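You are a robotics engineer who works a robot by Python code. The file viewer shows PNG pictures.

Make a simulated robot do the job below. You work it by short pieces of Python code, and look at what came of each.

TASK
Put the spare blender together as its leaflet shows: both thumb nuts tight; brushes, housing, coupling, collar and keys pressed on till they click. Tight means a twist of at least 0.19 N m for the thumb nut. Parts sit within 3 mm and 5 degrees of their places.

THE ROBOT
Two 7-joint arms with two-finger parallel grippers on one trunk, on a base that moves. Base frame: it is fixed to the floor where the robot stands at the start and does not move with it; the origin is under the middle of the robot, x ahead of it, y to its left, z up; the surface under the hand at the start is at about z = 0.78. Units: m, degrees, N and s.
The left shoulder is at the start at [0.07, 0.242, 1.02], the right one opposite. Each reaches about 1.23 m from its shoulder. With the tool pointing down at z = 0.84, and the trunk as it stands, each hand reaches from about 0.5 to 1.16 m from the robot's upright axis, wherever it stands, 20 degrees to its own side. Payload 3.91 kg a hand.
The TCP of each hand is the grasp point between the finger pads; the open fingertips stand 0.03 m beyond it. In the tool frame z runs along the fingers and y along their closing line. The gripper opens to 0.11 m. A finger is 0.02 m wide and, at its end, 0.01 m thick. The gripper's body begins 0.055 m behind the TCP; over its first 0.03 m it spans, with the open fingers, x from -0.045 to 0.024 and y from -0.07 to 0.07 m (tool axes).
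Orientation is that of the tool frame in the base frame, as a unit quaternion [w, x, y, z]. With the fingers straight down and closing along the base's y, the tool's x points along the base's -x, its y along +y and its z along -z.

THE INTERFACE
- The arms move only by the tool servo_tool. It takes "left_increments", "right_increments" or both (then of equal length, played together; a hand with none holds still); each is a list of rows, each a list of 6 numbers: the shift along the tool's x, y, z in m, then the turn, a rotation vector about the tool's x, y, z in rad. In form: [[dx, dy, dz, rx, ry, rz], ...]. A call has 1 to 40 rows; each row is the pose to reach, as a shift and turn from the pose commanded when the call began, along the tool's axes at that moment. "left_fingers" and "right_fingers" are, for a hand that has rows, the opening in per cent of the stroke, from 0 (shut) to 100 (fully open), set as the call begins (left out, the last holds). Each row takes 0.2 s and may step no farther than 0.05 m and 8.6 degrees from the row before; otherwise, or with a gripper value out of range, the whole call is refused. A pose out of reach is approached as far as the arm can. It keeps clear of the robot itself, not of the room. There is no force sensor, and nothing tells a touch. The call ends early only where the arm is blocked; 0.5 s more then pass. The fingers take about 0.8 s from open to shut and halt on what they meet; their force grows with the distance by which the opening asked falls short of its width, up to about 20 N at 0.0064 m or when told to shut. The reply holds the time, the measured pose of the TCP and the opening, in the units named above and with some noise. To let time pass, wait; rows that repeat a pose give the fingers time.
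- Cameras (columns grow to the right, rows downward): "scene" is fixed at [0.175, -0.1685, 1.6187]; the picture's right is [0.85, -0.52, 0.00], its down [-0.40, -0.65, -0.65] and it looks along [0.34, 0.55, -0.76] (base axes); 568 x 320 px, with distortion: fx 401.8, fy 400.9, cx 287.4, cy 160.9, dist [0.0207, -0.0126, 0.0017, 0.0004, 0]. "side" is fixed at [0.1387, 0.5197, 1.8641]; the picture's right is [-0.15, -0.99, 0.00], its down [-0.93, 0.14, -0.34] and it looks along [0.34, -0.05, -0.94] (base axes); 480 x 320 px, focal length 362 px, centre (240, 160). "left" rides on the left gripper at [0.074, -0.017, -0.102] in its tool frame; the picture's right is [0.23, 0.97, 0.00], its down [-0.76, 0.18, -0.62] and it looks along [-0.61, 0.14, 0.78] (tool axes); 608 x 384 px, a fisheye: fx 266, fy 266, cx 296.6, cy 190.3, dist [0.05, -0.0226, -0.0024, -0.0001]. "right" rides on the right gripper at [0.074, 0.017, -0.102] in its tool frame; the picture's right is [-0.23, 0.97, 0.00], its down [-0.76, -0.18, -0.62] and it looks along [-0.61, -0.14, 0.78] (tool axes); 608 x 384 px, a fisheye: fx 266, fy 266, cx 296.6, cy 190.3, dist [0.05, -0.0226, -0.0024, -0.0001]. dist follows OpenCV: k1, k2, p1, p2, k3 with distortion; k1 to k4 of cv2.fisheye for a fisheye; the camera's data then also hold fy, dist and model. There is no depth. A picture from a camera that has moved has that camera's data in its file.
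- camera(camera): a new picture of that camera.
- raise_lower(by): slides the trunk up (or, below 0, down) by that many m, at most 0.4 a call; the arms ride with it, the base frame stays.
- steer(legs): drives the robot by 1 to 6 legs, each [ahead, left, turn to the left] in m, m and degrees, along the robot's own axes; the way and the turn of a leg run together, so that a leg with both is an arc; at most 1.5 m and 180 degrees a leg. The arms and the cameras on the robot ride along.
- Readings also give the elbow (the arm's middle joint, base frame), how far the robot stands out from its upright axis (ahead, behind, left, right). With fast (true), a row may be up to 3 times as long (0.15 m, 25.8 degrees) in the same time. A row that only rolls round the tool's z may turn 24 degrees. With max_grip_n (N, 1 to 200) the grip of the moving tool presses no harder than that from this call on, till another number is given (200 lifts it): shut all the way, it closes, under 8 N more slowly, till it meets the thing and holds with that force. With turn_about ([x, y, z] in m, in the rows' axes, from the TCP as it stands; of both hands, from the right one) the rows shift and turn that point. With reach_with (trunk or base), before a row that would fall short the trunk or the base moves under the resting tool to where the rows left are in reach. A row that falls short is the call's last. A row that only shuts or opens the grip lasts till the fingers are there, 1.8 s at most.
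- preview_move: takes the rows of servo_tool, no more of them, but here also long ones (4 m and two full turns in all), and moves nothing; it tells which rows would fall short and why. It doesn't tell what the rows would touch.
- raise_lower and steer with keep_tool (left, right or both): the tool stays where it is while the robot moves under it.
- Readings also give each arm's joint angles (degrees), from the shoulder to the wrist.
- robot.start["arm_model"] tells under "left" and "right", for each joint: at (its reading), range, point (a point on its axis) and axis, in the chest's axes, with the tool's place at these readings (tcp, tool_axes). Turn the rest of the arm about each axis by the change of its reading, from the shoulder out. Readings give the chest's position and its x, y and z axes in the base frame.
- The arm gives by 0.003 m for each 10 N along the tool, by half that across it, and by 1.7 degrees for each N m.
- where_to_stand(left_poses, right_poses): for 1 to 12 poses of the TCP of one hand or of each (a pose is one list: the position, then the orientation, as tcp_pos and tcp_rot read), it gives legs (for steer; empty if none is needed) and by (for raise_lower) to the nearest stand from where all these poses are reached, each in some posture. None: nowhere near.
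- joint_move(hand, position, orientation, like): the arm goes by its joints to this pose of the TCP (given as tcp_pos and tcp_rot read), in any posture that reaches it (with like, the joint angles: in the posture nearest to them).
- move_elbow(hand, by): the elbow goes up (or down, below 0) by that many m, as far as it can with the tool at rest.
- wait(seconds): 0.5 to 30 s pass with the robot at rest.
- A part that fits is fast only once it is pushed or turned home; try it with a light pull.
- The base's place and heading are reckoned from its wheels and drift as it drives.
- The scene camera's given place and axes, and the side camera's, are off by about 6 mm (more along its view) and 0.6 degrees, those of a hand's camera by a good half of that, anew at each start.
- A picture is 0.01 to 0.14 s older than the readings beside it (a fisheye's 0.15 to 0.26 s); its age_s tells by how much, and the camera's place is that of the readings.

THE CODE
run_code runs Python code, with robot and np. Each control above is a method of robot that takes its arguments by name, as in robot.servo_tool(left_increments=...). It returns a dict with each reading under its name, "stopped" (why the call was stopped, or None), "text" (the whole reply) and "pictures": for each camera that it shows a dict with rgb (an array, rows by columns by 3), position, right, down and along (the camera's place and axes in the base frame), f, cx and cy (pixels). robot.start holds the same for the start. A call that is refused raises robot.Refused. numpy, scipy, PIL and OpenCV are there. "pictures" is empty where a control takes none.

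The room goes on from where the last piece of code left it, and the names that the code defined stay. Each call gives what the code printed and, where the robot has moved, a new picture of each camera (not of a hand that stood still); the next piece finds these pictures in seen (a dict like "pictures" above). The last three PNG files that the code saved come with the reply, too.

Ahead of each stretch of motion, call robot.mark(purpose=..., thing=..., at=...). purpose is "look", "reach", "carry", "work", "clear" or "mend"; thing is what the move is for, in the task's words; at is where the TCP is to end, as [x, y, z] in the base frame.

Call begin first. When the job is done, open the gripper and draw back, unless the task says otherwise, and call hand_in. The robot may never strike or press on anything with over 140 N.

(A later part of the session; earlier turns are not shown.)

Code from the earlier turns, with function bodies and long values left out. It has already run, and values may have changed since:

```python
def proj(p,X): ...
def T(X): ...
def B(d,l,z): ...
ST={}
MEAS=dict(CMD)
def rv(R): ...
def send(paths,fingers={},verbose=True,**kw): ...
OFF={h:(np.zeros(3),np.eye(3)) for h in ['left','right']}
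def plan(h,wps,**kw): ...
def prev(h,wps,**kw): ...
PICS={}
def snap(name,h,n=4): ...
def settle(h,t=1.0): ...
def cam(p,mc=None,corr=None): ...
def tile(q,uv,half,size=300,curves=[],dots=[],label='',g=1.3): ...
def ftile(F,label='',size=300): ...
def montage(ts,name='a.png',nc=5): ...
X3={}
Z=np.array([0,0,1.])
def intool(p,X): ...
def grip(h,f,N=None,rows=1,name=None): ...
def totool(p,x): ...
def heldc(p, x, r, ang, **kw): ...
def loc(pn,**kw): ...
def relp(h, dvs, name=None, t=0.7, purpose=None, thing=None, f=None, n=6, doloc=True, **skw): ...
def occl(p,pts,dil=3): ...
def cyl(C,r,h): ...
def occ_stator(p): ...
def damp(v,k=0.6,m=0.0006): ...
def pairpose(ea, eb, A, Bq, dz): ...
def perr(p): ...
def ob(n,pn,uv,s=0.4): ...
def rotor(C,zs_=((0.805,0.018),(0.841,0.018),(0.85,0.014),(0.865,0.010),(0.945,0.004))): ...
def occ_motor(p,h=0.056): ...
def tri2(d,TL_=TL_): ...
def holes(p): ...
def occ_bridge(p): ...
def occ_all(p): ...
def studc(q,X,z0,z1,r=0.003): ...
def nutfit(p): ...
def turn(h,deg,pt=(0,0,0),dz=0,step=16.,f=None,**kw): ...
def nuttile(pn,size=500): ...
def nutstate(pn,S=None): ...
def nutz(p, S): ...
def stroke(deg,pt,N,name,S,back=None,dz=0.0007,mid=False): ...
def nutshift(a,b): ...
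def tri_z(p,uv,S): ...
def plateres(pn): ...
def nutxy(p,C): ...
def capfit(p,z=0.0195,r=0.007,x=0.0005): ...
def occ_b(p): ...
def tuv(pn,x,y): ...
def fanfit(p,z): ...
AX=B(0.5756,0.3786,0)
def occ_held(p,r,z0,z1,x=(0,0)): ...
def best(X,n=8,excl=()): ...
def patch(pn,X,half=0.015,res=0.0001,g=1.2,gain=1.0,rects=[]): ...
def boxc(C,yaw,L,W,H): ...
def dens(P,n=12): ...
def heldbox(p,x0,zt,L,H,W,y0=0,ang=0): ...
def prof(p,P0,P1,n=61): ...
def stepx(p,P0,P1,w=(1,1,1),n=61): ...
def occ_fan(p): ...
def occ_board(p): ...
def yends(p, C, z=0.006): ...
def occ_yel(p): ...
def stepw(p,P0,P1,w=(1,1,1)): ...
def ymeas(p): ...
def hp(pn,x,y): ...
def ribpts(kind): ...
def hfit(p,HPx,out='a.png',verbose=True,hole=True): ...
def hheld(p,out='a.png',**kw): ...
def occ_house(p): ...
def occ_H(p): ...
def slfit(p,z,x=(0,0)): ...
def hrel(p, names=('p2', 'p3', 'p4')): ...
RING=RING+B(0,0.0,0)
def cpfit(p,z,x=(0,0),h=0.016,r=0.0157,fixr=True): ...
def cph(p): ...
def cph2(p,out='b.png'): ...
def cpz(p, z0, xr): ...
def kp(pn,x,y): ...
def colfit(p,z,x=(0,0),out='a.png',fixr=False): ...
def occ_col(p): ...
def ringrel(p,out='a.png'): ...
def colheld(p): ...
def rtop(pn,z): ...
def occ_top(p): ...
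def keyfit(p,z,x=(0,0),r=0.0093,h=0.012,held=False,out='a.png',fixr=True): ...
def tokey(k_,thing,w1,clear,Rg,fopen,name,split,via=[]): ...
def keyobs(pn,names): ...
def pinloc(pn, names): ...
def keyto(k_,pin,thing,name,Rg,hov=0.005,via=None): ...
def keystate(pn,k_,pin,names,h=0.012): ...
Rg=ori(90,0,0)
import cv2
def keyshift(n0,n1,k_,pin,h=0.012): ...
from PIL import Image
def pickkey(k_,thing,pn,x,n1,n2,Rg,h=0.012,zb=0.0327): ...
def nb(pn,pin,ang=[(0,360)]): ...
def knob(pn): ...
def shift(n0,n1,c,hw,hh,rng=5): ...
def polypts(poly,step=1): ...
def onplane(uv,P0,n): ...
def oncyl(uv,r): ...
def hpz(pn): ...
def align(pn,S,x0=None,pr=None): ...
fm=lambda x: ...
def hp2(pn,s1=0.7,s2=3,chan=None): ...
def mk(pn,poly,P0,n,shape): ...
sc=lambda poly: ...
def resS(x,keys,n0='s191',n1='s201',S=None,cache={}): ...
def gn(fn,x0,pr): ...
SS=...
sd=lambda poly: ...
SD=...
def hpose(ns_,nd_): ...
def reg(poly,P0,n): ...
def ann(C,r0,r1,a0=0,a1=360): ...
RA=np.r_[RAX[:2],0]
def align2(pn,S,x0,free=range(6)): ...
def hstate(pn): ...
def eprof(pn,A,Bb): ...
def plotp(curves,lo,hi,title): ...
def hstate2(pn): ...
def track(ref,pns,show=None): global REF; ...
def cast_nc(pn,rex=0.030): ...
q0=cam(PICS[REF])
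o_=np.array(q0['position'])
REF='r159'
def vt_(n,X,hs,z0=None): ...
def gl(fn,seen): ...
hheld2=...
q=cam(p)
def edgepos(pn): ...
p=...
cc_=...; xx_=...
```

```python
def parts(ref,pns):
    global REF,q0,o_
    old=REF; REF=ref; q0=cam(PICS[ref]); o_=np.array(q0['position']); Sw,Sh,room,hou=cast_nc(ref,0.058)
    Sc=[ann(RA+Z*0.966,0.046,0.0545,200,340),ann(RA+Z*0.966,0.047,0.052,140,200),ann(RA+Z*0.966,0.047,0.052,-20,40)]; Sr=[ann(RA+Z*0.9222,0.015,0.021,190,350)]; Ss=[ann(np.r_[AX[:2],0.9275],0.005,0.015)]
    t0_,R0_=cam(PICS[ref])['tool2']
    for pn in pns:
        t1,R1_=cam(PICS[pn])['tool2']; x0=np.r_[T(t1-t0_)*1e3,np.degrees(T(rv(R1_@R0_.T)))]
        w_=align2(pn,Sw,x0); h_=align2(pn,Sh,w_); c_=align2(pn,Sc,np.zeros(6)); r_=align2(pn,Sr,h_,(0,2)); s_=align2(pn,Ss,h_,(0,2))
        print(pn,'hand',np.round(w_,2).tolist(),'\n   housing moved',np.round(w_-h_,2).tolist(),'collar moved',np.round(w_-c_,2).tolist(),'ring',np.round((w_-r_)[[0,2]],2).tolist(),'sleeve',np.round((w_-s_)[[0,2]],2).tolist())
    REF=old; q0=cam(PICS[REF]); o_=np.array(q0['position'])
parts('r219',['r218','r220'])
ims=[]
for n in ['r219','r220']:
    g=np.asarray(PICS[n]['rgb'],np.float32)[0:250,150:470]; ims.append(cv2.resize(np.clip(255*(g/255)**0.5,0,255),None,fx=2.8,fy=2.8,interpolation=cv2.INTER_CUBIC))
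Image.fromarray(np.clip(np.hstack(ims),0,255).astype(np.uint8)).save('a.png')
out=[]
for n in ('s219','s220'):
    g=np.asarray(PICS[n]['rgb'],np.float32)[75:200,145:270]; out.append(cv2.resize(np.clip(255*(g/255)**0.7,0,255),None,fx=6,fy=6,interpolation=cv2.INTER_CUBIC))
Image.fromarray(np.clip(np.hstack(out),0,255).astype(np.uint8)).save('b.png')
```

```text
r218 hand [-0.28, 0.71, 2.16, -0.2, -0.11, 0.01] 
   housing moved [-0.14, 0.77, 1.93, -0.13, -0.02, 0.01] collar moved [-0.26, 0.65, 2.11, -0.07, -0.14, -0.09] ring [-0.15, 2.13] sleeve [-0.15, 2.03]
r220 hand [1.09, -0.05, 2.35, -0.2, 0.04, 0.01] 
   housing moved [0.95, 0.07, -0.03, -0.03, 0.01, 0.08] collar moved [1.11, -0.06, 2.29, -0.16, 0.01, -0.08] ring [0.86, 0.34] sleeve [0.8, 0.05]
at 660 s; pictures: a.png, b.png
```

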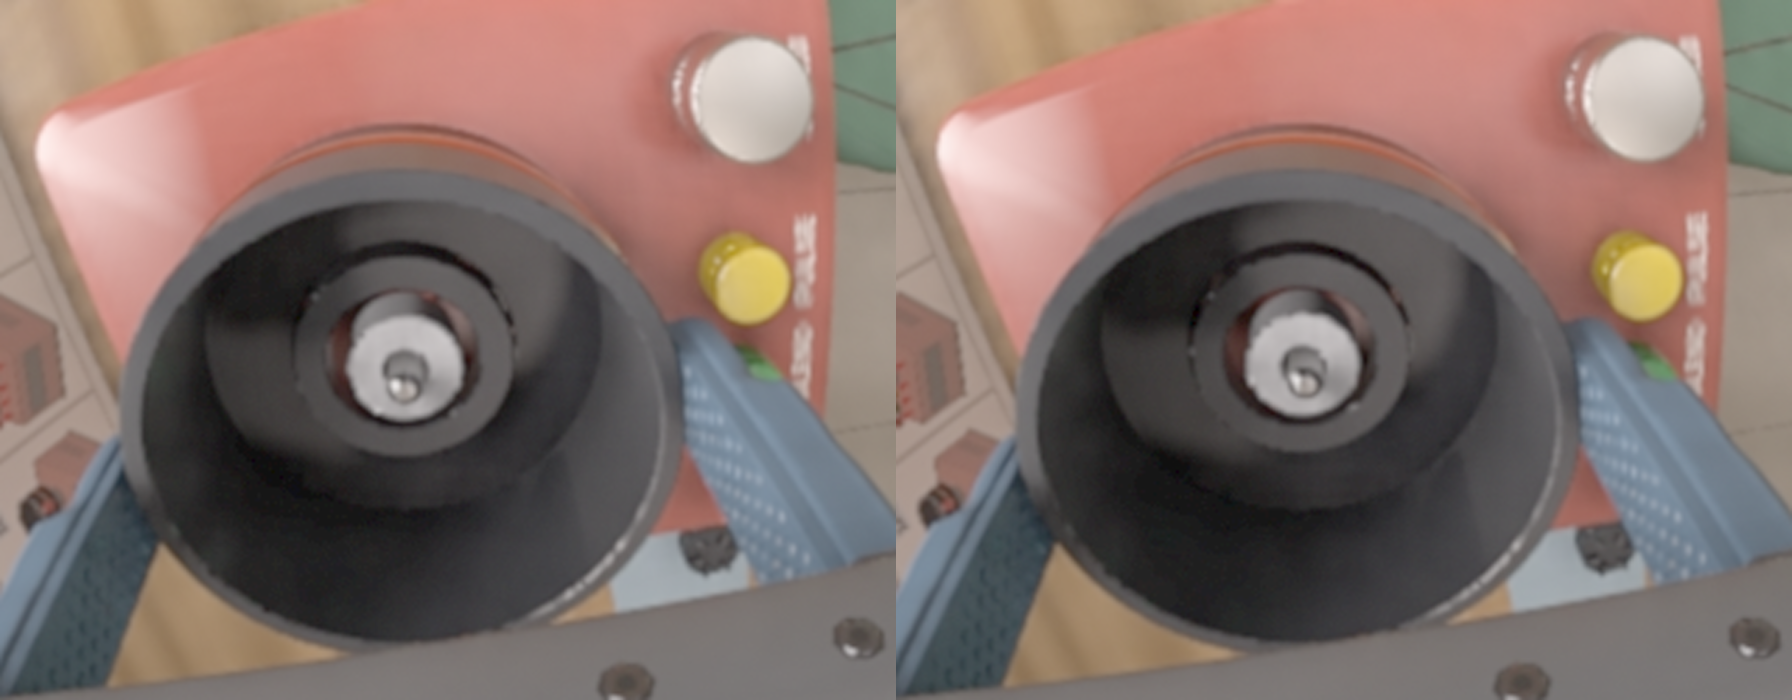

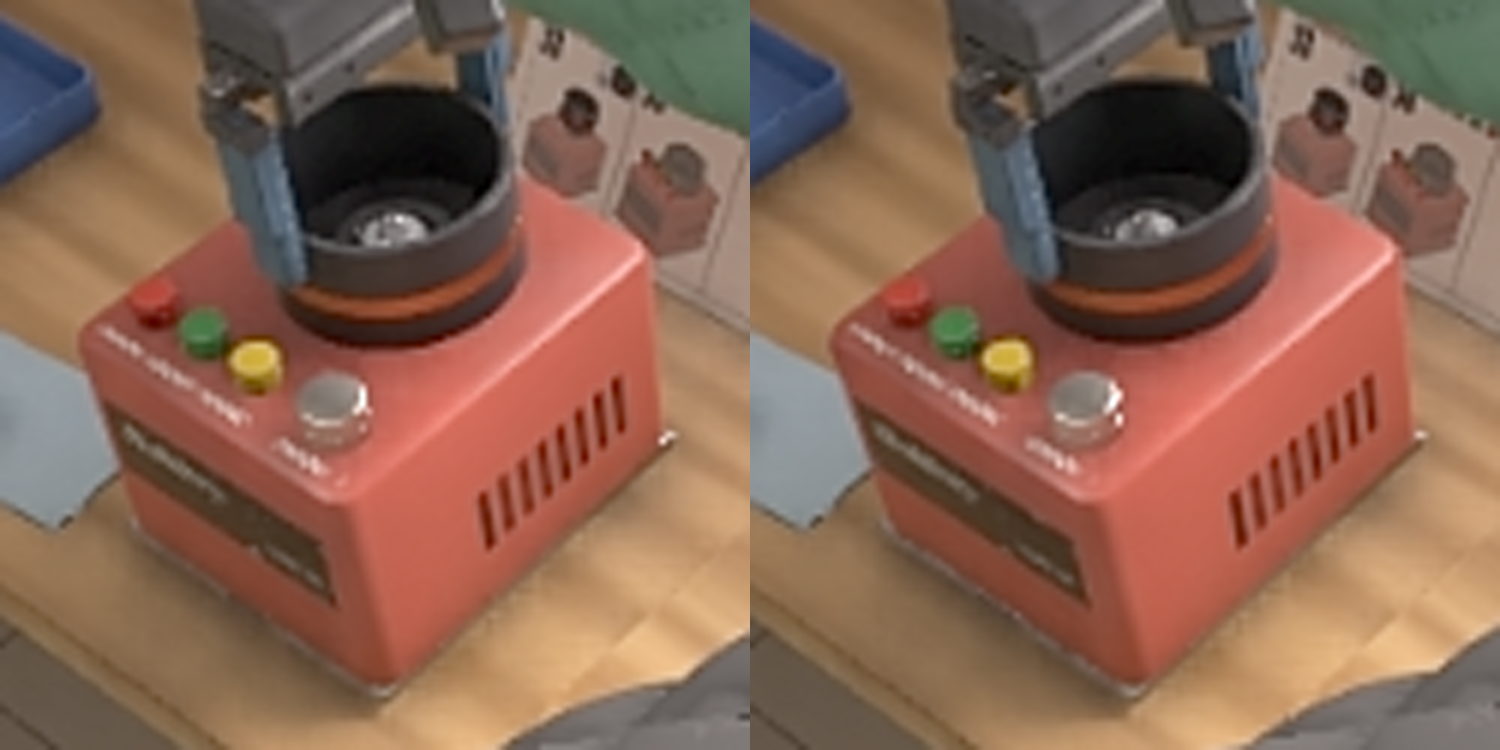

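```python
OFF['right']=(B(-0.0046,-0.0006,0.0043),OFF['right'][1])
wps=[(B(0.5761,0.3772,0.992),Rg,0.005),(B(0.5761,0.3775,1.016),Rg,0.015),(B(0.584,0.405,1.022),Rg,0.03),(B(0.616,0.54,1.005),Rg,0.04),(B(0.620,0.552,0.91),Rg,0.035),(B(0.620,0.552,0.865),Rg,0.015),(B(0.620,0.552,0.8485),Rg,0.006)]
path=plan('right',wps); print(np.round([T(v+OFF['right'][0]) for v,_ in path],3)); tx=prev('right',wps); print(tx)
```

```text
[[0.576 0.377 0.982]
 [0.576 0.377 0.987]
 [0.576 0.377 0.993]
 [0.576 0.377 1.005]
 [0.579 0.387 1.016]
 [0.586 0.414 1.02 ]
 [0.595 0.45  1.016]
 [0.604 0.488 1.012]
 [0.612 0.523 1.005]
 [0.617 0.542 0.984]
 [0.618 0.547 0.952]
 [0.619 0.55  0.921]
 [0.62  0.552 0.899]
 [0.62  0.552 0.885]
 [0.62  0.552 0.871]
 [0.62  0.552 0.862]
 [0.62  0.552 0.856]
 [0.62  0.552 0.851]
 [0.62  0.552 0.848]]
every row is in reach
at 660 s; pictures: scene, side
```

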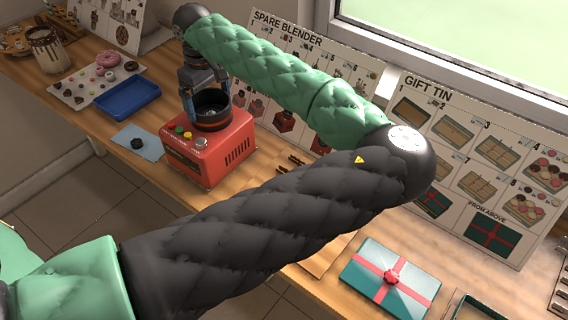

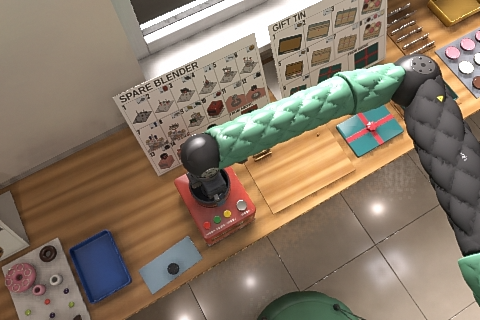

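```python
robot.mark(purpose='mend',thing='collar',at=[round(float(v),4) for v in wps[-1][0]])
r=send({'right':path[:4]},{},verbose=False)
snap('s221','scene',4); sh_=shift('s220','s221',(237,157),11,9,rng=7); print('vents moved px',sh_)
if not r['stopped'] and abs(sh_[2])<1.0:
    send({'right':path[4:]},{},verbose=False); settle('right',0.7)
    p=snap('r221','right',6); occ_H(p); loc('r221'); ZK=0.0131; colheld(p)
```

```text
vents moved px [ 1. -0. -0.]
r221 vision: d 0.6209 l 0.5512 z 0.8476 yaw 89.99 pitch -0.06 roll 0.13 corr [ 0.43 -1.21 -0.22] [-0.03 -0.03  0.07] sd [0.25 0.21 0.17] med 0.13 n 27
   true-cmd [-3.71 -1.43  3.39] [-0.04  0.   -0.18] [77.5, 3.5, -93.9, 86.8, 77.4, -84.5, -6.7]
rim [-0.58  0.06 13.1 ] 53.22 inner near [-1.41 -0.25 13.1 ]
at 665 s; pictures: scene, right, side
```

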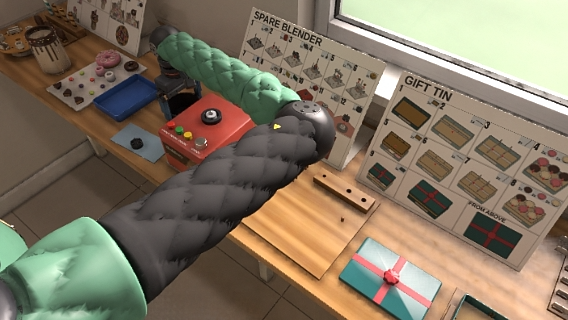

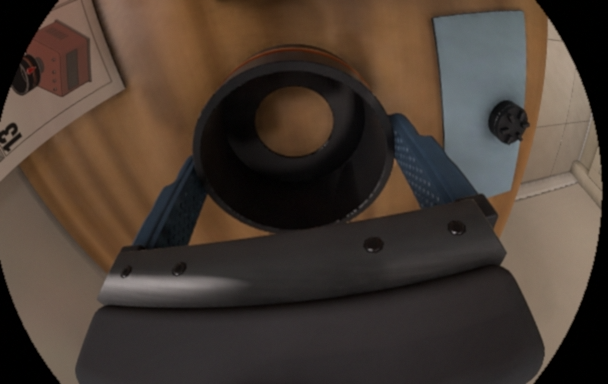

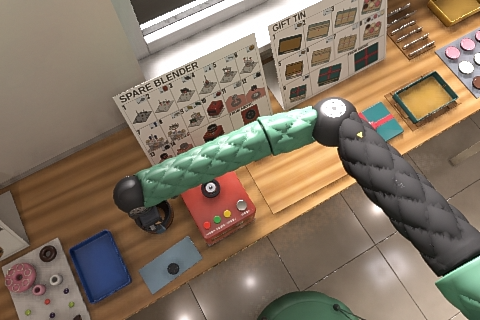

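```python
robot.mark(purpose='mend',thing='collar',at=[round(float(v),4) for v in B(0.620,0.549,0.92)])
p=grip('right',100,200,name='r222'); occ_H(p); loc('r222'); colheld(p)
OFF['right']=(B(-0.0050,-0.0003,0.0040),OFF['right'][1])
wps=[(B(0.6205,0.5515,0.872),Rg,0.008),(B(0.619,0.548,0.94),Rg,0.035),(B(0.61,0.51,0.985),Rg,0.04),(B(0.578,0.39,0.982),Rg,0.03),(B(0.5758,0.3778,0.972),Rg,0.015),(B(0.5758,0.3778,0.958),Rg,0.008)]
path=plan('right',wps); P_=np.array([T(v+OFF['right'][0]) for v,_ in path]); print(np.round(P_,3)); tx=prev('right',wps); print(tx)
k=int(np.argmax(P_[:,2]>0.90))+1
if 'every row' in tx and not ST['stopped']:
    r=send({'right':path[:k]},{},verbose=False)
    if not r['stopped']:
        robot.mark(purpose='mend',thing='housing',at=[round(float(v),4) for v in wps[-1][0]])
        send({'right':path[k:]},{'right':57},verbose=False); settle('right',0.8)
        p=snap('r223','right',8); occ_H(p); loc('r223')
        for n in ('r133','r223'):
            pp=PICS[n]; xx_=intool(pp,RING); F=heldc(pp,xx_,0.0257,[(-70,70),(130,230)],sw=0.002); print(n,'ring model',np.round(xx_*1e3,2),'seen',np.round(F['x']*1e3,2),round(F['r']*1e3,2),F['n'],round(F['rms'],2))
        montage([ftile(F,'ring',500)],'a.png')
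```

```text
right t 665.9 w 0.1101 d 0.6204 l 0.5529 z 0.8485 yaw 89.80 pitch -0.13 roll 0.08
r222 vision: d 0.6209 l 0.5514 z 0.8480 yaw 89.90 pitch -0.16 roll 0.05 corr [ 0.51 -1.53 -0.55] [-0.03 -0.03  0.1 ] sd [0.25 0.21 0.17] med 0.10 n 27
   true-cmd [-3.69 -1.18  3.75] [-0.14 -0.08 -0.27] [77.5, 3.4, -93.9, 86.7, 77.5, -84.5, -6.7]
rim [ 0.14  0.23 13.1 ] 52.96 inner near [-0.96  0.23 13.1 ]
[[0.62  0.552 0.851]
 [0.62  0.552 0.858]
 [0.62  0.552 0.866]
 [0.62  0.551 0.883]
 [0.62  0.549 0.915]
 [0.617 0.539 0.948]
 [0.611 0.515 0.975]
 [0.604 0.488 0.984]
 [0.596 0.459 0.984]
 [0.589 0.43  0.983]
 [0.581 0.403 0.982]
 [0.577 0.384 0.976]
 [0.576 0.378 0.968]
 [0.576 0.378 0.961]
 [0.576 0.378 0.958]]
every row is in reach
r223 vision: d 0.5774 l 0.3776 z 0.9576 yaw 89.88 pitch -0.00 roll -0.04 corr [-1.64 -0.5  -0.02] [-0.14  0.07 -0.01] sd [0.25 0.33 0.32] med 0.09 n 64
   true-cmd [-3.4  -0.5   3.59] [ 0.02 -0.17 -0.29] [81.9, 22.9, -88.6, 109.8, 81.9, -90.6, -4.3]
r133 ring model [-1.17 -0.09 20.36] seen [-0.87 -0.06 20.36] 26.05 60 0.17
r223 ring model [-1.47  1.91 35.39] seen [-1.26  1.09 35.39] 25.73 60 0.13
at 671 s; pictures: scene, right, side, a.png
```

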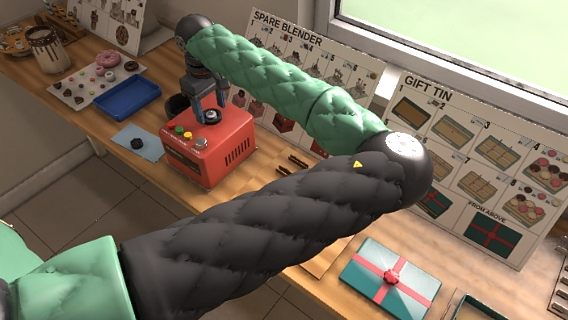

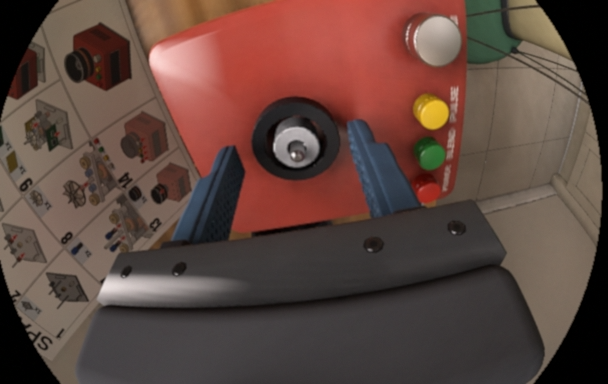

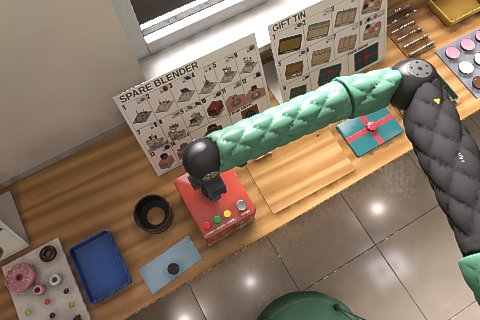

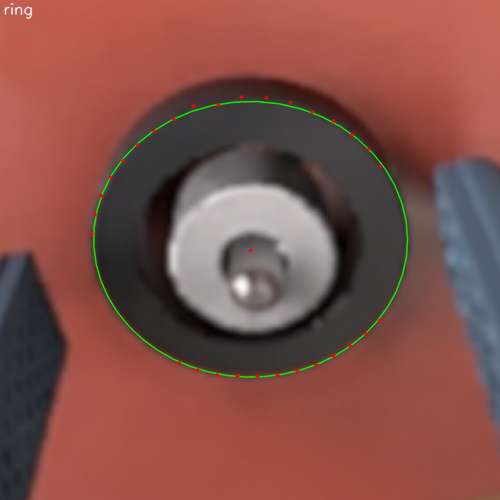

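```python
p=relp('right',[(-0.0005,0.0004,-z) for z in (0.002,0.006,0.010,0.013,0.0143)],name='r224',doloc=False,purpose='mend',thing='housing',t=0.6)
occ_H(p); loc('r224')
def ringat(n):
    pp=PICS[n]; xx_=intool(pp,RING); F=heldc(pp,xx_,0.0257,[(-70,70),(130,230)],sw=0.002); print(n,'ring model',np.round(xx_*1e3,2),'seen',np.round(F['x']*1e3,2),round(F['r']*1e3,2),F['n'],round(F['rms'],2)); return F['x']
xx_=ringat('r224')
if abs(xx_[1])<0.0012 and 0.020<xx_[2]<0.0228:
    p=grip('right',0,12,name='r225'); occ_H(p); loc('r225'); ringat('r225')
```

```text
right t 672.4 d 0.5754 l 0.3771 z 0.9436 yaw 89.88 pitch -0.00 roll -0.10 w 0.0625 off [-4.9 -1.4  3.9]
r224 vision: d 0.5753 l 0.3775 z 0.9434 yaw 89.94 pitch -0.02 roll -0.08 corr [-0.15  0.44 -0.23] [-0.02  0.03  0.06] sd [0.26 0.34 0.33] med 0.04 n 52
   true-cmd [-5.03 -0.95  3.7 ] [-0.   -0.21 -0.22] [81.7, 22.9, -89.8, 109.8, 81.3, -89.5, -4.2]
r224 ring model [-1.53 -0.21 21.2 ] seen [-0.88 -0.69 21.2 ] 26.07 60 0.1
right t 674.1 w 0.0505 d 0.5764 l 0.3792 z 0.9430 yaw 89.95 pitch -0.12 roll 0.02
r225 vision: d 0.5756 l 0.3787 z 0.9431 yaw 89.90 pitch -0.17 roll 0.06 corr [-0.79 -0.51  0.01] [-0.05  0.04 -0.05] sd [0.26 0.34 0.33] med 0.06 n 52
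   true-cmd [-4.67  0.19  3.35] [-0.15 -0.07 -0.27] [81.7, 22.8, -89.8, 109.6, 81.4, -89.6, -4.2]
r225 ring model [-0.44  0.09 20.85] seen [-0.49 -0.03 20.85] 26.09 59 0.13
at 674 s; pictures: scene, right, side
```

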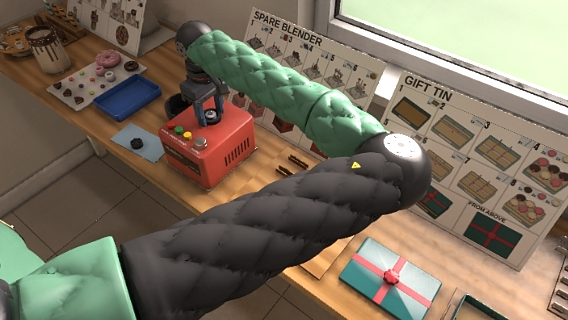

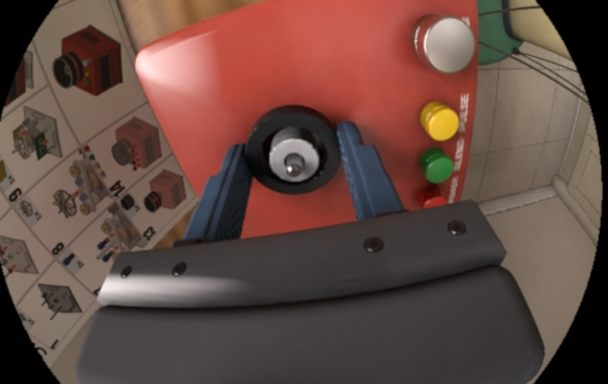

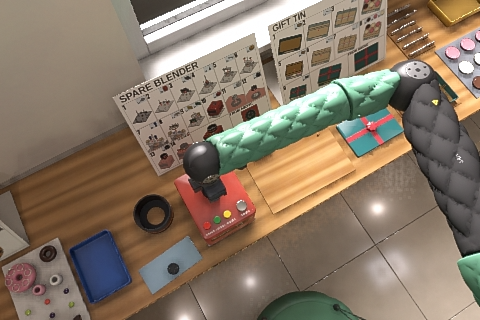

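```python
p=relp('right',[(0,0,z) for z in (0.0004,0.001,0.0025,0.005,0.009,0.014,0.019,0.024,0.028,0.030)],name='r226',doloc=False,purpose='mend',thing='housing',t=0.7,f=0,max_grip_n=200,n=8)
occ_H(p); loc('r226')
def parts2(ref,pns):
    global REF,q0,o_
    old=REF; REF=ref; q0=cam(PICS[ref]); o_=np.array(q0['position']); Sw,Sh,room,hou=cast_nc(ref); out=[]
    t0_,R0_=cam(PICS[ref])['tool2']
    for pn in pns:
        t1,R1_=cam(PICS[pn])['tool2']; x0=np.r_[T(t1-t0_)*1e3,np.degrees(T(rv(R1_@R0_.T)))]
        w_=align2(pn,Sw,x0); cands=[align2(pn,Sh,s0) for s0 in ([np.zeros(6)] if abs(w_[2])>6 else [np.zeros(6),w_])]
        print(pn,'hand',np.round(w_,2).tolist(),'| housing moved',[np.round(w_-h_,2).tolist() for h_ in cands]); out.append(w_-cands[-1])
    REF=old; q0=cam(PICS[REF]); o_=np.array(q0['position']); return out
parts2('r225',['r224','r226'])
snap('s225','scene',8)
ims=[np.asarray(tile(cam(PICS[n]),proj(cam(PICS[n]),totool(PICS[n],[0,0,0.02])),55,560,g=1.8,label=n)) for n in ('r225','r226')]
g=np.asarray(PICS['s225']['rgb'],np.float32)[65:205,135:275]; ims.append(np.clip(cv2.resize(np.clip(255*(g/255)**0.75,0,255),None,fx=4,fy=4,interpolation=cv2.INTER_CUBIC),0,255))
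Image.fromarray(np.hstack(ims).astype(np.uint8)).save('a.png')
for n in ('r225','r226'):
    F=heldc(PICS[n],[-0.0005,0,0.0155],0.013,[(0,360)],sw=0.002); print(n,'sleeve in tool',np.round(F['x']*1e3,2),round(F['r']*1e3,2),'table',np.round(T(F['C'])*1e3,1))
```

```text
right t 677.3 d 0.5760 l 0.3788 z 0.9739 yaw 89.93 pitch -0.13 roll 0.00 w 0.0505 off [-4.3  0.3  4.2]
r226 vision: d 0.5751 l 0.3785 z 0.9740 yaw 89.93 pitch -0.22 roll 0.04 corr [-0.95 -0.27  0.12] [-0.09  0.04 -0.  ] sd [0.26 0.34 0.32] med 0.06 n 70
   true-cmd [-5.24  0.03  4.34] [-0.2  -0.09 -0.24] [83.2, 22.8, -88.2, 110.2, 83.4, -91.3, -3.9]
r224 hand [-0.03, -0.79, 0.09, 0.11, -0.14, -0.02] | housing moved [[0.59, -0.58, -0.09, 0.15, -0.03, 0.03], [0.6, -0.57, -0.09, 0.15, -0.03, 0.03]]
r226 hand [-0.51, 0.07, 30.75, -0.07, -0.06, -0.02] | housing moved [[-0.53, 0.0, 30.94, -0.06, -0.15, -0.04]]
r225 sleeve in tool [ 0.19  0.67 15.5 ] 13.16 table [574.9 378.5 927.6]
r226 sleeve in tool [-0.11 -0.03 15.5 ] 13.09 table [575.1 378.6 958.5]
at 677 s; pictures: scene, right, side, a.png
```

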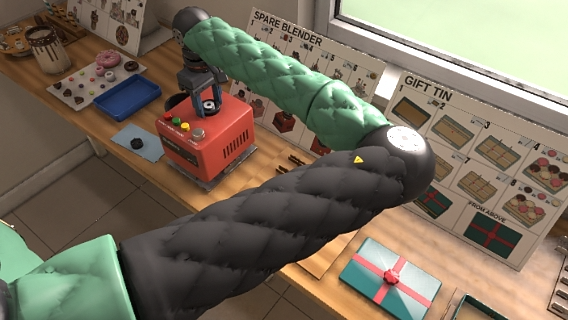

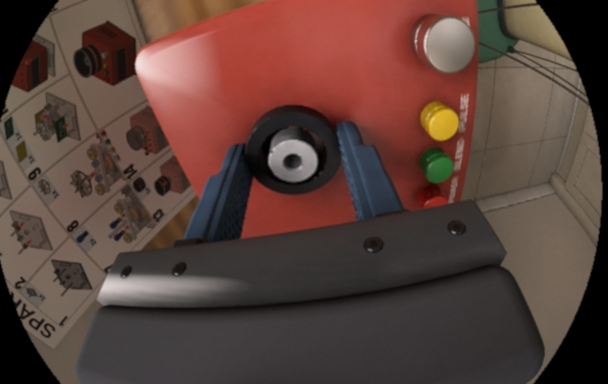

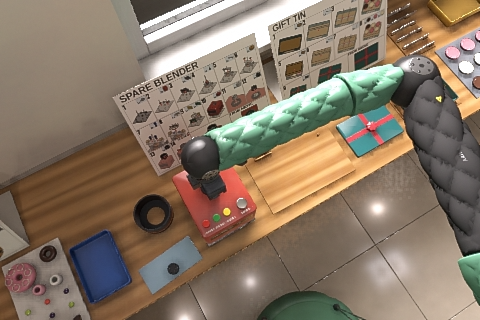

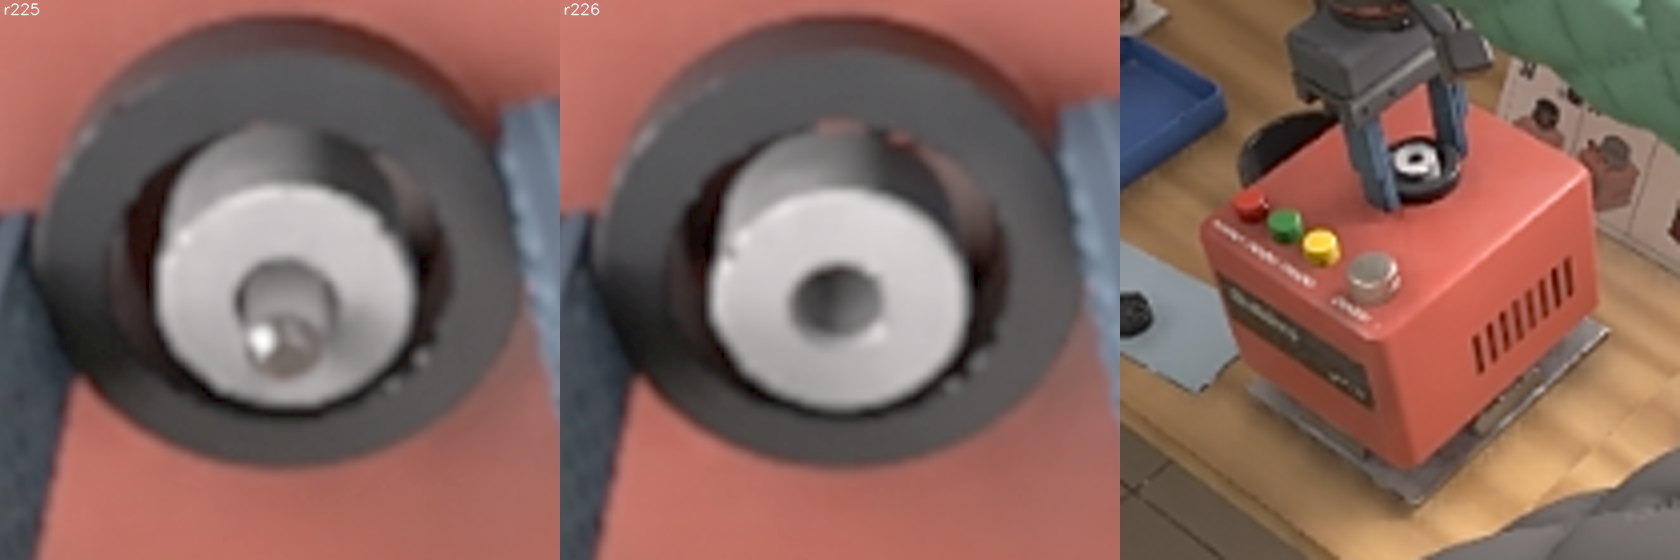

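```python
p=relp('right',[(0.0002,0,-z) for z in (0.002,0.005,0.008,0.011,0.014,0.018,0.022,0.026,0.028)],name='r227',doloc=False,purpose='mend',thing='housing',t=0.7,n=8)
occ_H(p); loc('r227'); parts2('r225',['r227']); ringat('r227')
ims=[np.asarray(tile(cam(PICS[n]),proj(cam(PICS[n]),totool(PICS[n],[0,0,0.02])),55,560,g=1.8,label=n)) for n in ('r226','r227')]
Image.fromarray(np.hstack(ims).astype(np.uint8)).save('a.png')
```

```text
right t 680.1 d 0.5765 l 0.3777 z 0.9442 yaw 89.89 pitch -0.12 roll -0.03 w 0.0505 off [-4.  -0.8  2.5]
r227 vision: d 0.5754 l 0.3782 z 0.9450 yaw 89.93 pitch -0.15 roll -0.04 corr [-1.16  0.5   0.85] [-0.04 -0.02  0.04] sd [0.26 0.34 0.33] med 0.08 n 54
   true-cmd [-5.12 -0.3   3.3 ] [-0.13 -0.17 -0.24] [81.5, 22.8, -89.3, 109.8, 81.3, -90.1, -4.2]
r227 hand [-0.32, -0.29, 2.13, -0.04, -0.09, -0.01] | housing moved [[-0.29, -0.26, 2.05, -0.07, -0.04, -0.0], [-0.29, -0.26, 2.05, -0.07, -0.04, -0.0]]
r227 ring model [-0.94 -0.11 22.8 ] seen [-1.66 -0.38 22.8 ] 26.48 58 0.12
at 680 s; pictures: scene, right, side, a.png
```

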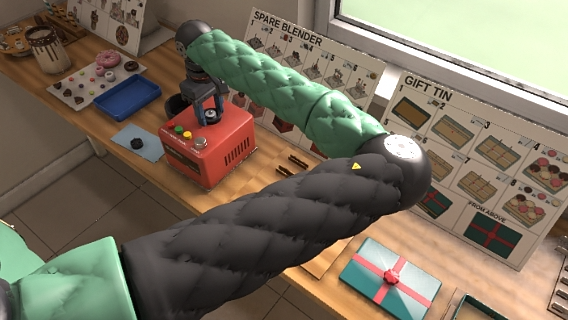

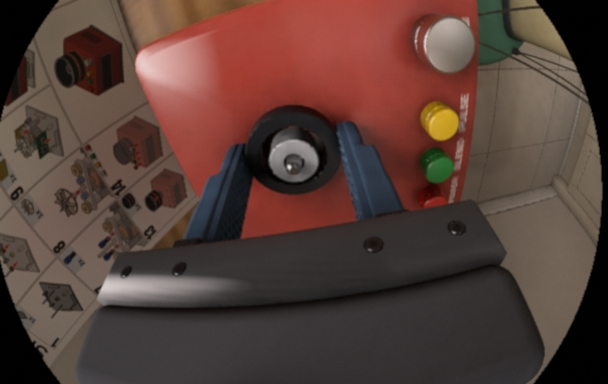

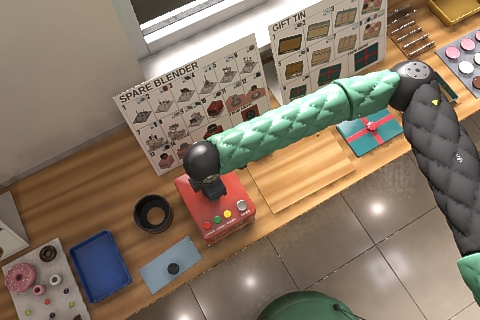

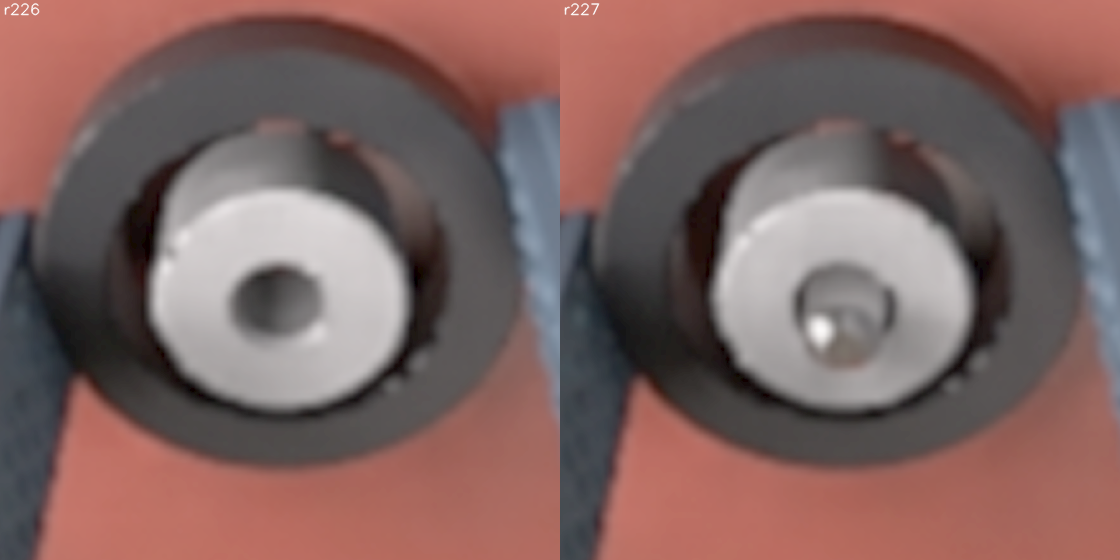

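```python
p=relp('right',[(0,0.0001,-z) for z in (0.0015,0.0035,0.006,0.0087,0.0111)],name='r228',doloc=False,purpose='work',thing='housing',t=1.0,n=8)
occ_H(p); loc('r228'); parts2('r225',['r228'])
snap('s228','scene',12); snap('d228','side',12); hpose('s228','d228'); print(np.round((edgepos('s228')-edgepos('sc_k'))/[-0.33,-0.35],2))
```

```text
right t 682.4 d 0.5769 l 0.3789 z 0.9427 yaw 89.96 pitch -0.15 roll 0.05 w 0.0505 off [-3.6  0.3 12.1]
r228 vision: d 0.5758 l 0.3787 z 0.9429 yaw 89.94 pitch -0.20 roll 0.08 corr [-1.1  -0.22  0.24] [-0.05  0.03 -0.02] sd [0.27 0.34 0.33] med 0.09 n 52
   true-cmd [-4.69  0.12 12.34] [-0.17 -0.05 -0.23] [81.5, 22.6, -89.8, 109.3, 81.3, -89.7, -4.5]
r228 hand [0.01, 0.05, -0.05, -0.05, 0.0, 0.03] | housing moved [[0.0, 0.0, 0.01, -0.0, 0.0, 0.01], [0.0, 0.0, 0.01, -0.0, 0.0, 0.01]]
s228 housing [-0.08 -0.09 -0.18 -0.08  0.05 -0.11] 3682 corner lifts FL FR RL RR [-0.21, 0.02, -0.37, -0.15]
[ 0.   -0.01]
at 682 s; pictures: scene, side
```

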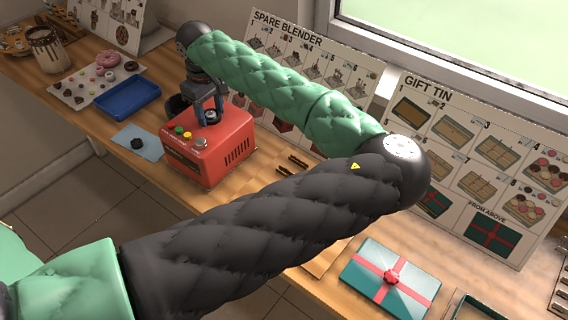

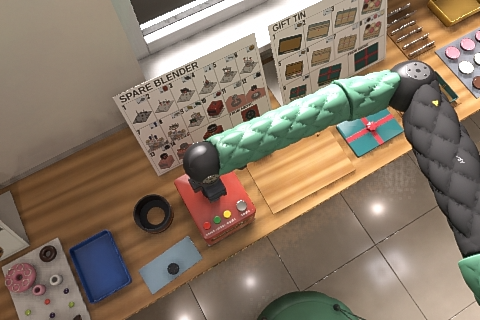

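```python
robot.mark(purpose='work',thing='housing',at=[round(float(v),4) for v in MEAS['right'][0]+Z*0.002])
p=grip('right',0,3.0,name='r229'); occ_H(p); loc('r229'); parts2('r228',['r229'])
if not ST['stopped']:
    p=relp('right',[(0,0,z) for z in (0.0025,0.005,0.007,0.0085,0.010,0.0112)],name='r230',doloc=False,t=0.6,n=8)
    occ_H(p); loc('r230'); parts2('r228',['r230'])
    snap('s230','scene',12); print(np.round((edgepos('s230')-edgepos('sc_k'))/[-0.33,-0.35],2))
```

```text
right t 683.5 w 0.0507 d 0.5765 l 0.3790 z 0.9423 yaw 89.99 pitch -0.26 roll -0.03
r229 vision: d 0.5756 l 0.3789 z 0.9423 yaw 89.96 pitch -0.26 roll 0.01 corr [-0.88 -0.06  0.05] [ 0.    0.05 -0.03] sd [0.26 0.34 0.33] med 0.06 n 52
   true-cmd [-4.91  0.31 11.73] [-0.23 -0.12 -0.21] [81.5, 22.6, -89.8, 109.3, 81.2, -89.6, -4.4]
r229 hand [0.0, 0.13, -0.64, 0.01, -0.04, 0.02] | housing moved [[0.04, 0.03, -0.08, -0.04, 0.06, 0.01], [0.04, 0.03, -0.08, -0.04, 0.06, 0.01]]
right t 685.7 d 0.5759 l 0.3790 z 0.9451 yaw 89.96 pitch -0.15 roll 0.04 w 0.0507 off [-4.6  0.4  3.3]
r230 vision: d 0.5760 l 0.3784 z 0.9451 yaw 89.93 pitch -0.22 roll 0.04 corr [ 0.12 -0.64 -0.03] [-0.07  0.   -0.03] sd [0.26 0.34 0.33] med 0.05 n 52
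   true-cmd [-4.49 -0.23  3.26] [-0.19 -0.09 -0.24] [81.7, 22.8, -89.5, 109.7, 81.4, -89.9, -4.3]
r230 hand [0.8, -0.32, 2.23, -0.0, 0.09, -0.01] | housing moved [[0.85, -0.43, 1.18, 0.08, 0.18, -0.04], [0.85, -0.43, 1.18, 0.08, 0.18, -0.04]]
[0.88 1.63]
at 686 s; pictures: scene, side
```

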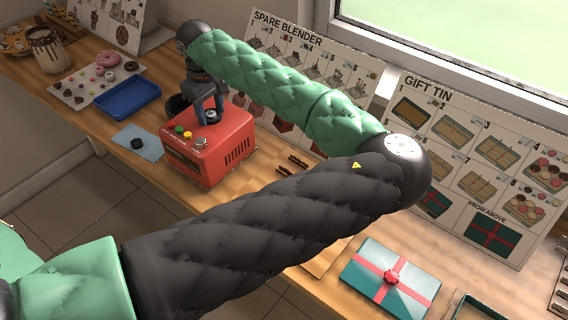

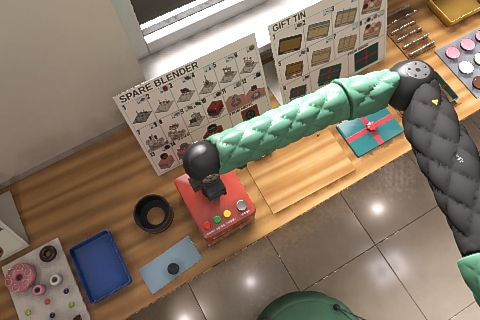

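```python
ims=[]
ns=['r80','r81','r82','r83','r85','r86','r87','r89','r90','r96','r97','r98']
for n in ns:
    p=PICS[n]; q=cam(p); ims.append(np.asarray(tile(q,proj(q,totool(p,[0.006,0,0.026])),36,300,g=1.9,label=n)))
Image.fromarray(np.vstack([np.hstack(ims[:6]),np.hstack(ims[6:])]).astype(np.uint8)).save('a.png')
p=PICS['r81']; q=cam(p); uc=proj(q,totool(p,[0,0,0.019])); un=proj(q,X3['baseL']*[1,1,0]+Z*0.888) ; print(uc,un)
for n in ns[:9]+['r79','r84','r88']:
    print(n,'cap in hand',shift('r81',n,uc,5,12,rng=3)[1:],'nut',shift('r81',n,un,16,16,rng=8)[1:] if n not in('r79','r84','r88') else '')
print('px per mm deeper',proj(q,totool(p,[0,0,0.020]))-uc,'nut px per mm hand down',proj(q,X3['baseL']*[1,1,0]+Z*0.889)-un)
```

```text
[292.74939982 157.83709802] [292.91383677 112.72717405]
r80 cap in hand [ 0.4  -0.05] nut [ 0.75 -3.95]
r81 cap in hand [-0. -0.] nut [-0. -0.]
r82 cap in hand [-0.05 -0.  ] nut [-0.05 -0.1 ]
r83 cap in hand [ 0.45 -0.15] nut [ 1.35 -3.45]
r85 cap in hand [-0.1   1.25] nut [0.15 0.75]
r86 cap in hand [-0.05  1.2 ] nut [0.05 0.8 ]
r87 cap in hand [-0.1   1.25] nut [-0.05 -1.15]
r89 cap in hand [-0.15  1.25] nut [-0.1   0.75]
r90 cap in hand [-0.1   1.25] nut [0.15 0.75]
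r79 cap in hand [ 0.85 -0.7 ] nut 
r84 cap in hand [ 1.05 -0.65] nut 
r88 cap in hand [0.55 0.25] nut 
px per mm deeper [ 0.02491941 -0.97821204] nut px per mm hand down [-0.02455119  0.78299491]
at 686 s; pictures: a.png
```

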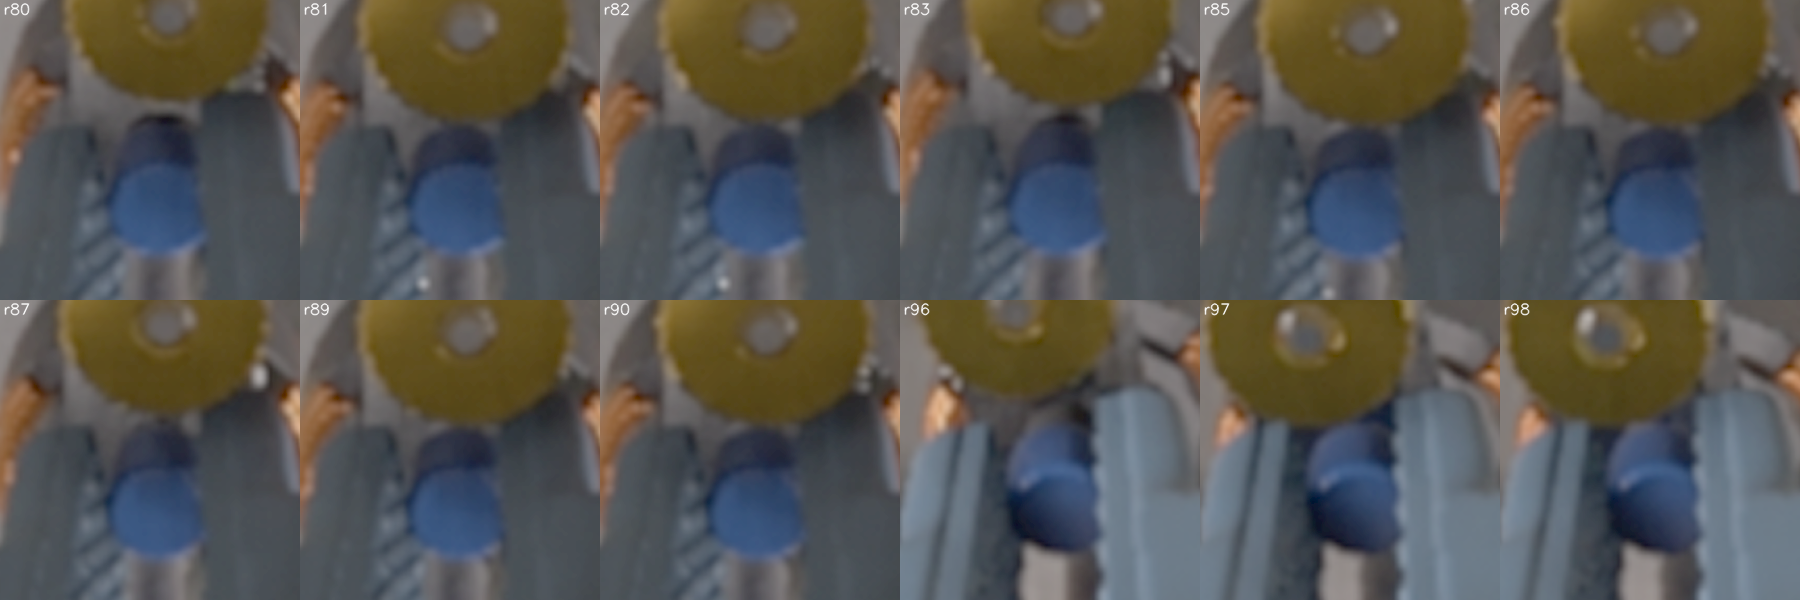

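```python
robot.mark(purpose='mend',thing='housing',at=[round(float(v),4) for v in MEAS['right'][0]+Z*0.012])
p=grip('right',0,200,name='r231'); occ_H(p); loc('r231'); parts2('r228',['r231'])
if not ST['stopped']:
    p=relp('right',[(-0.0003,0.0001,z) for z in (0.002,0.005,0.009,0.012,0.012,0.009,0.005,0.002,0.0008)],name='r232',doloc=False,t=0.7,n=8)
    occ_H(p); loc('r232'); parts2('r228',['r232'])
```

```text
right t 686.7 w 0.0505 d 0.5761 l 0.3793 z 0.9455 yaw 89.97 pitch -0.21 roll 0.08
r231 vision: d 0.5760 l 0.3786 z 0.9460 yaw 89.92 pitch -0.30 roll 0.04 corr [-0.08 -0.79  0.48] [-0.09 -0.04 -0.05] sd [0.26 0.34 0.33] med 0.06 n 52
   true-cmd [-4.5  -0.04  4.19] [-0.27 -0.09 -0.25] [81.7, 22.7, -89.5, 109.6, 81.5, -90.0, -4.3]
r231 hand [0.52, -0.21, 3.04, -0.07, 0.01, -0.0] | housing moved [[0.58, -0.33, 1.92, 0.07, 0.1, -0.03], [0.58, -0.33, 1.92, 0.07, 0.1, -0.03]]
right t 689.5 d 0.5759 l 0.3784 z 0.9454 yaw 89.97 pitch -0.24 roll 0.02 w 0.0505 off [-4.3 -0.3  2.8]
r232 vision: d 0.5758 l 0.3784 z 0.9462 yaw 89.97 pitch -0.28 roll -0.03 corr [-0.2  -0.03  0.77] [-0.04 -0.05 -0.  ] sd [0.27 0.34 0.33] med 0.06 n 52
   true-cmd [-4.45 -0.32  3.55] [-0.26 -0.16 -0.2 ] [81.6, 22.7, -89.4, 109.7, 81.4, -90.1, -4.2]
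r232 hand [0.27, -0.19, 3.22, -0.07, -0.07, -0.0] | housing moved [[0.34, -0.31, 2.1, 0.07, 0.03, -0.03], [0.34, -0.31, 2.1, 0.07, 0.03, -0.03]]
at 690 s; pictures: scene, side
```

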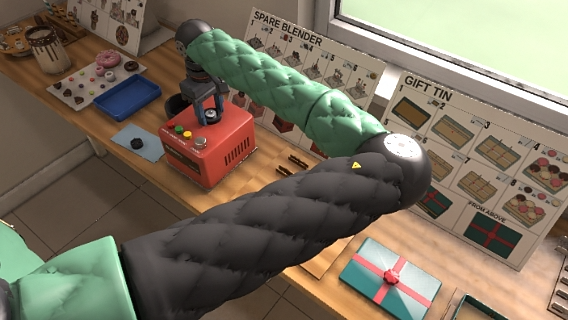

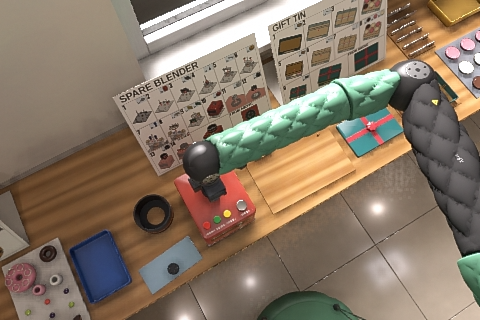

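```python
p=relp('right',[(-0.0002,0.0002,-z) for z in (0.0015,0.0035,0.006,0.0087,0.011)],name='r233',doloc=False,purpose='work',thing='housing',t=0.5,n=8)
occ_H(p); loc('r233'); m_=parts2('r228',['r233'])[0]
if not ST['stopped'] and np.abs(m_[:3]).max()<0.15:
    p=relp('right',[(0,0,-z) for z in (0.002,0.004,0.006,0.008,0.0095)],name='r234',doloc=False,t=1.0,n=8)
    occ_H(p); loc('r234'); parts2('r228',['r234'])
    snap('s234','scene',12); print(np.round((edgepos('s234')-edgepos('sc_k'))/[-0.33,-0.35],2))
```

```text
right t 691.2 d 0.5756 l 0.3793 z 0.9450 yaw 89.94 pitch -0.17 roll -0.10 w 0.0505 off [-4.4  0.4 13.4]
r233 vision: d 0.5754 l 0.3786 z 0.9442 yaw 89.93 pitch -0.27 roll -0.03 corr [-0.23 -0.68 -0.79] [-0.1   0.07 -0.01] sd [0.26 0.34 0.33] med 0.05 n 52
   true-cmd [-4.6  -0.3  12.63] [-0.24 -0.16 -0.24] [81.3, 22.7, -89.5, 109.4, 81.1, -90.0, -4.4]
r233 hand [-0.03, 0.05, 0.93, -0.08, -0.11, -0.03] | housing moved [[-0.01, -0.06, 0.03, 0.02, -0.04, -0.09], [-0.01, -0.06, 0.03, 0.02, -0.04, -0.09]]
right t 693.4 d 0.5752 l 0.3786 z 0.9418 yaw 89.96 pitch -0.12 roll -0.04 w 0.0505 off [-4.8 -0.3 19.7]
r234 vision: d 0.5753 l 0.3786 z 0.9422 yaw 89.95 pitch -0.13 roll -0.08 corr [0.03 0.01 0.47] [-0.01 -0.03 -0.01] sd [0.26 0.34 0.33] med 0.04 n 52
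   true-cmd [-4.74 -0.25 20.14] [-0.11 -0.21 -0.22] [81.1, 22.7, -89.4, 109.2, 81.0, -89.9, -4.6]
r234 hand [0.0, 0.06, -0.65, 0.11, -0.06, -0.01] | housing moved [[0.02, -0.04, -0.06, -0.05, 0.04, -0.12], [0.02, -0.04, -0.06, -0.05, 0.04, -0.12]]
[-0.17 -0.12]
at 693 s; pictures: scene, right, side
```

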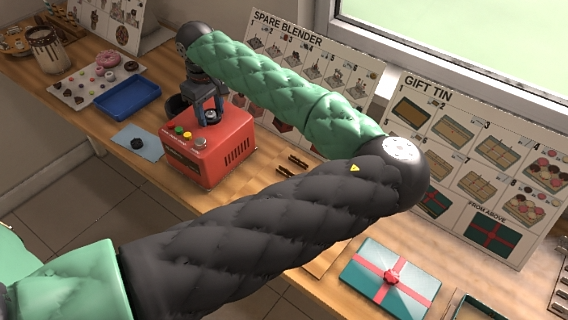

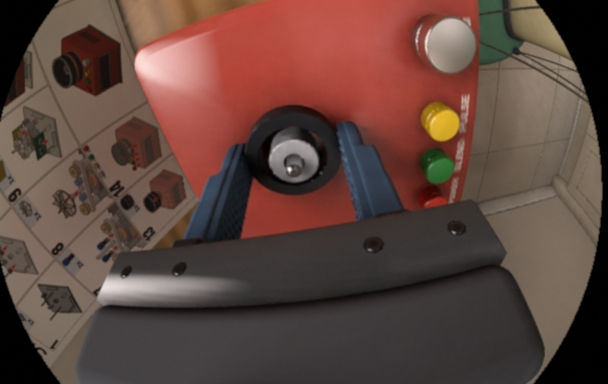

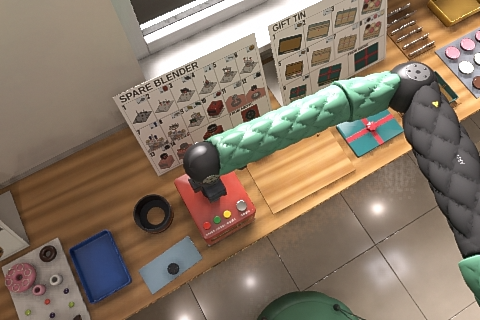

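```python
p=relp('right',[(0,0,z) for z in (0.004,0.008,0.012,0.015,0.0166,0.0174)],name='r235',doloc=False,purpose='work',thing='housing',t=0.7,n=8)
occ_H(p); loc('r235'); m_=parts2('r234',['r235'])[0]
snap('s235','scene',12); print(np.round((edgepos('s235')-edgepos('sc_k'))/[-0.33,-0.35],2))
if np.abs(m_[:3]).max()<0.2:
    p=relp('right',[(0,0,z) for z in (0.0006,0.0012,0.0018)],name='r236',doloc=False,t=0.7,n=8)
    occ_H(p); loc('r236'); parts2('r234',['r236'])
    snap('s236','scene',12); print(np.round((edgepos('s236')-edgepos('sc_k'))/[-0.33,-0.35],2))
```

```text
right t 695.4 d 0.5752 l 0.3786 z 0.9418 yaw 89.95 pitch -0.10 roll -0.06 w 0.0505 off [-4.8 -0.3  2.3]
r235 vision: d 0.5752 l 0.3786 z 0.9422 yaw 89.95 pitch -0.11 roll -0.09 corr [0.01 0.06 0.46] [-0.01 -0.03 -0.  ] sd [0.26 0.34 0.33] med 0.05 n 52
   true-cmd [-4.76 -0.27  2.75] [-0.09 -0.22 -0.22] [81.3, 22.8, -89.7, 109.7, 80.9, -89.6, -4.2]
r235 hand [-0.01, -0.05, 0.03, 0.03, -0.01, 0.0] | housing moved [[-0.0, -0.02, -0.0, 0.0, 0.0, 0.0], [-0.0, -0.02, -0.0, 0.0, 0.0, 0.0]]
[-0.26 -0.03]
right t 697.0 d 0.5752 l 0.3786 z 0.9418 yaw 89.95 pitch -0.11 roll -0.07 w 0.0505 off [-4.8 -0.3  0.5]
r236 vision: d 0.5752 l 0.3786 z 0.9423 yaw 89.94 pitch -0.12 roll -0.11 corr [0.05 0.04 0.49] [-0.01 -0.03 -0.  ] sd [0.26 0.34 0.33] med 0.05 n 52
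   true-cmd [-4.78 -0.28  0.97] [-0.1  -0.24 -0.23] [81.3, 22.9, -89.6, 109.8, 80.9, -89.6, -4.1]
r236 hand [-0.05, -0.04, 0.04, 0.01, -0.03, -0.01] | housing moved [[-0.01, -0.02, -0.01, -0.0, 0.01, 0.0], [-0.01, -0.02, -0.01, -0.0, 0.01, 0.0]]
[-0.08 -0.08]
at 697 s; pictures: scene, side
```

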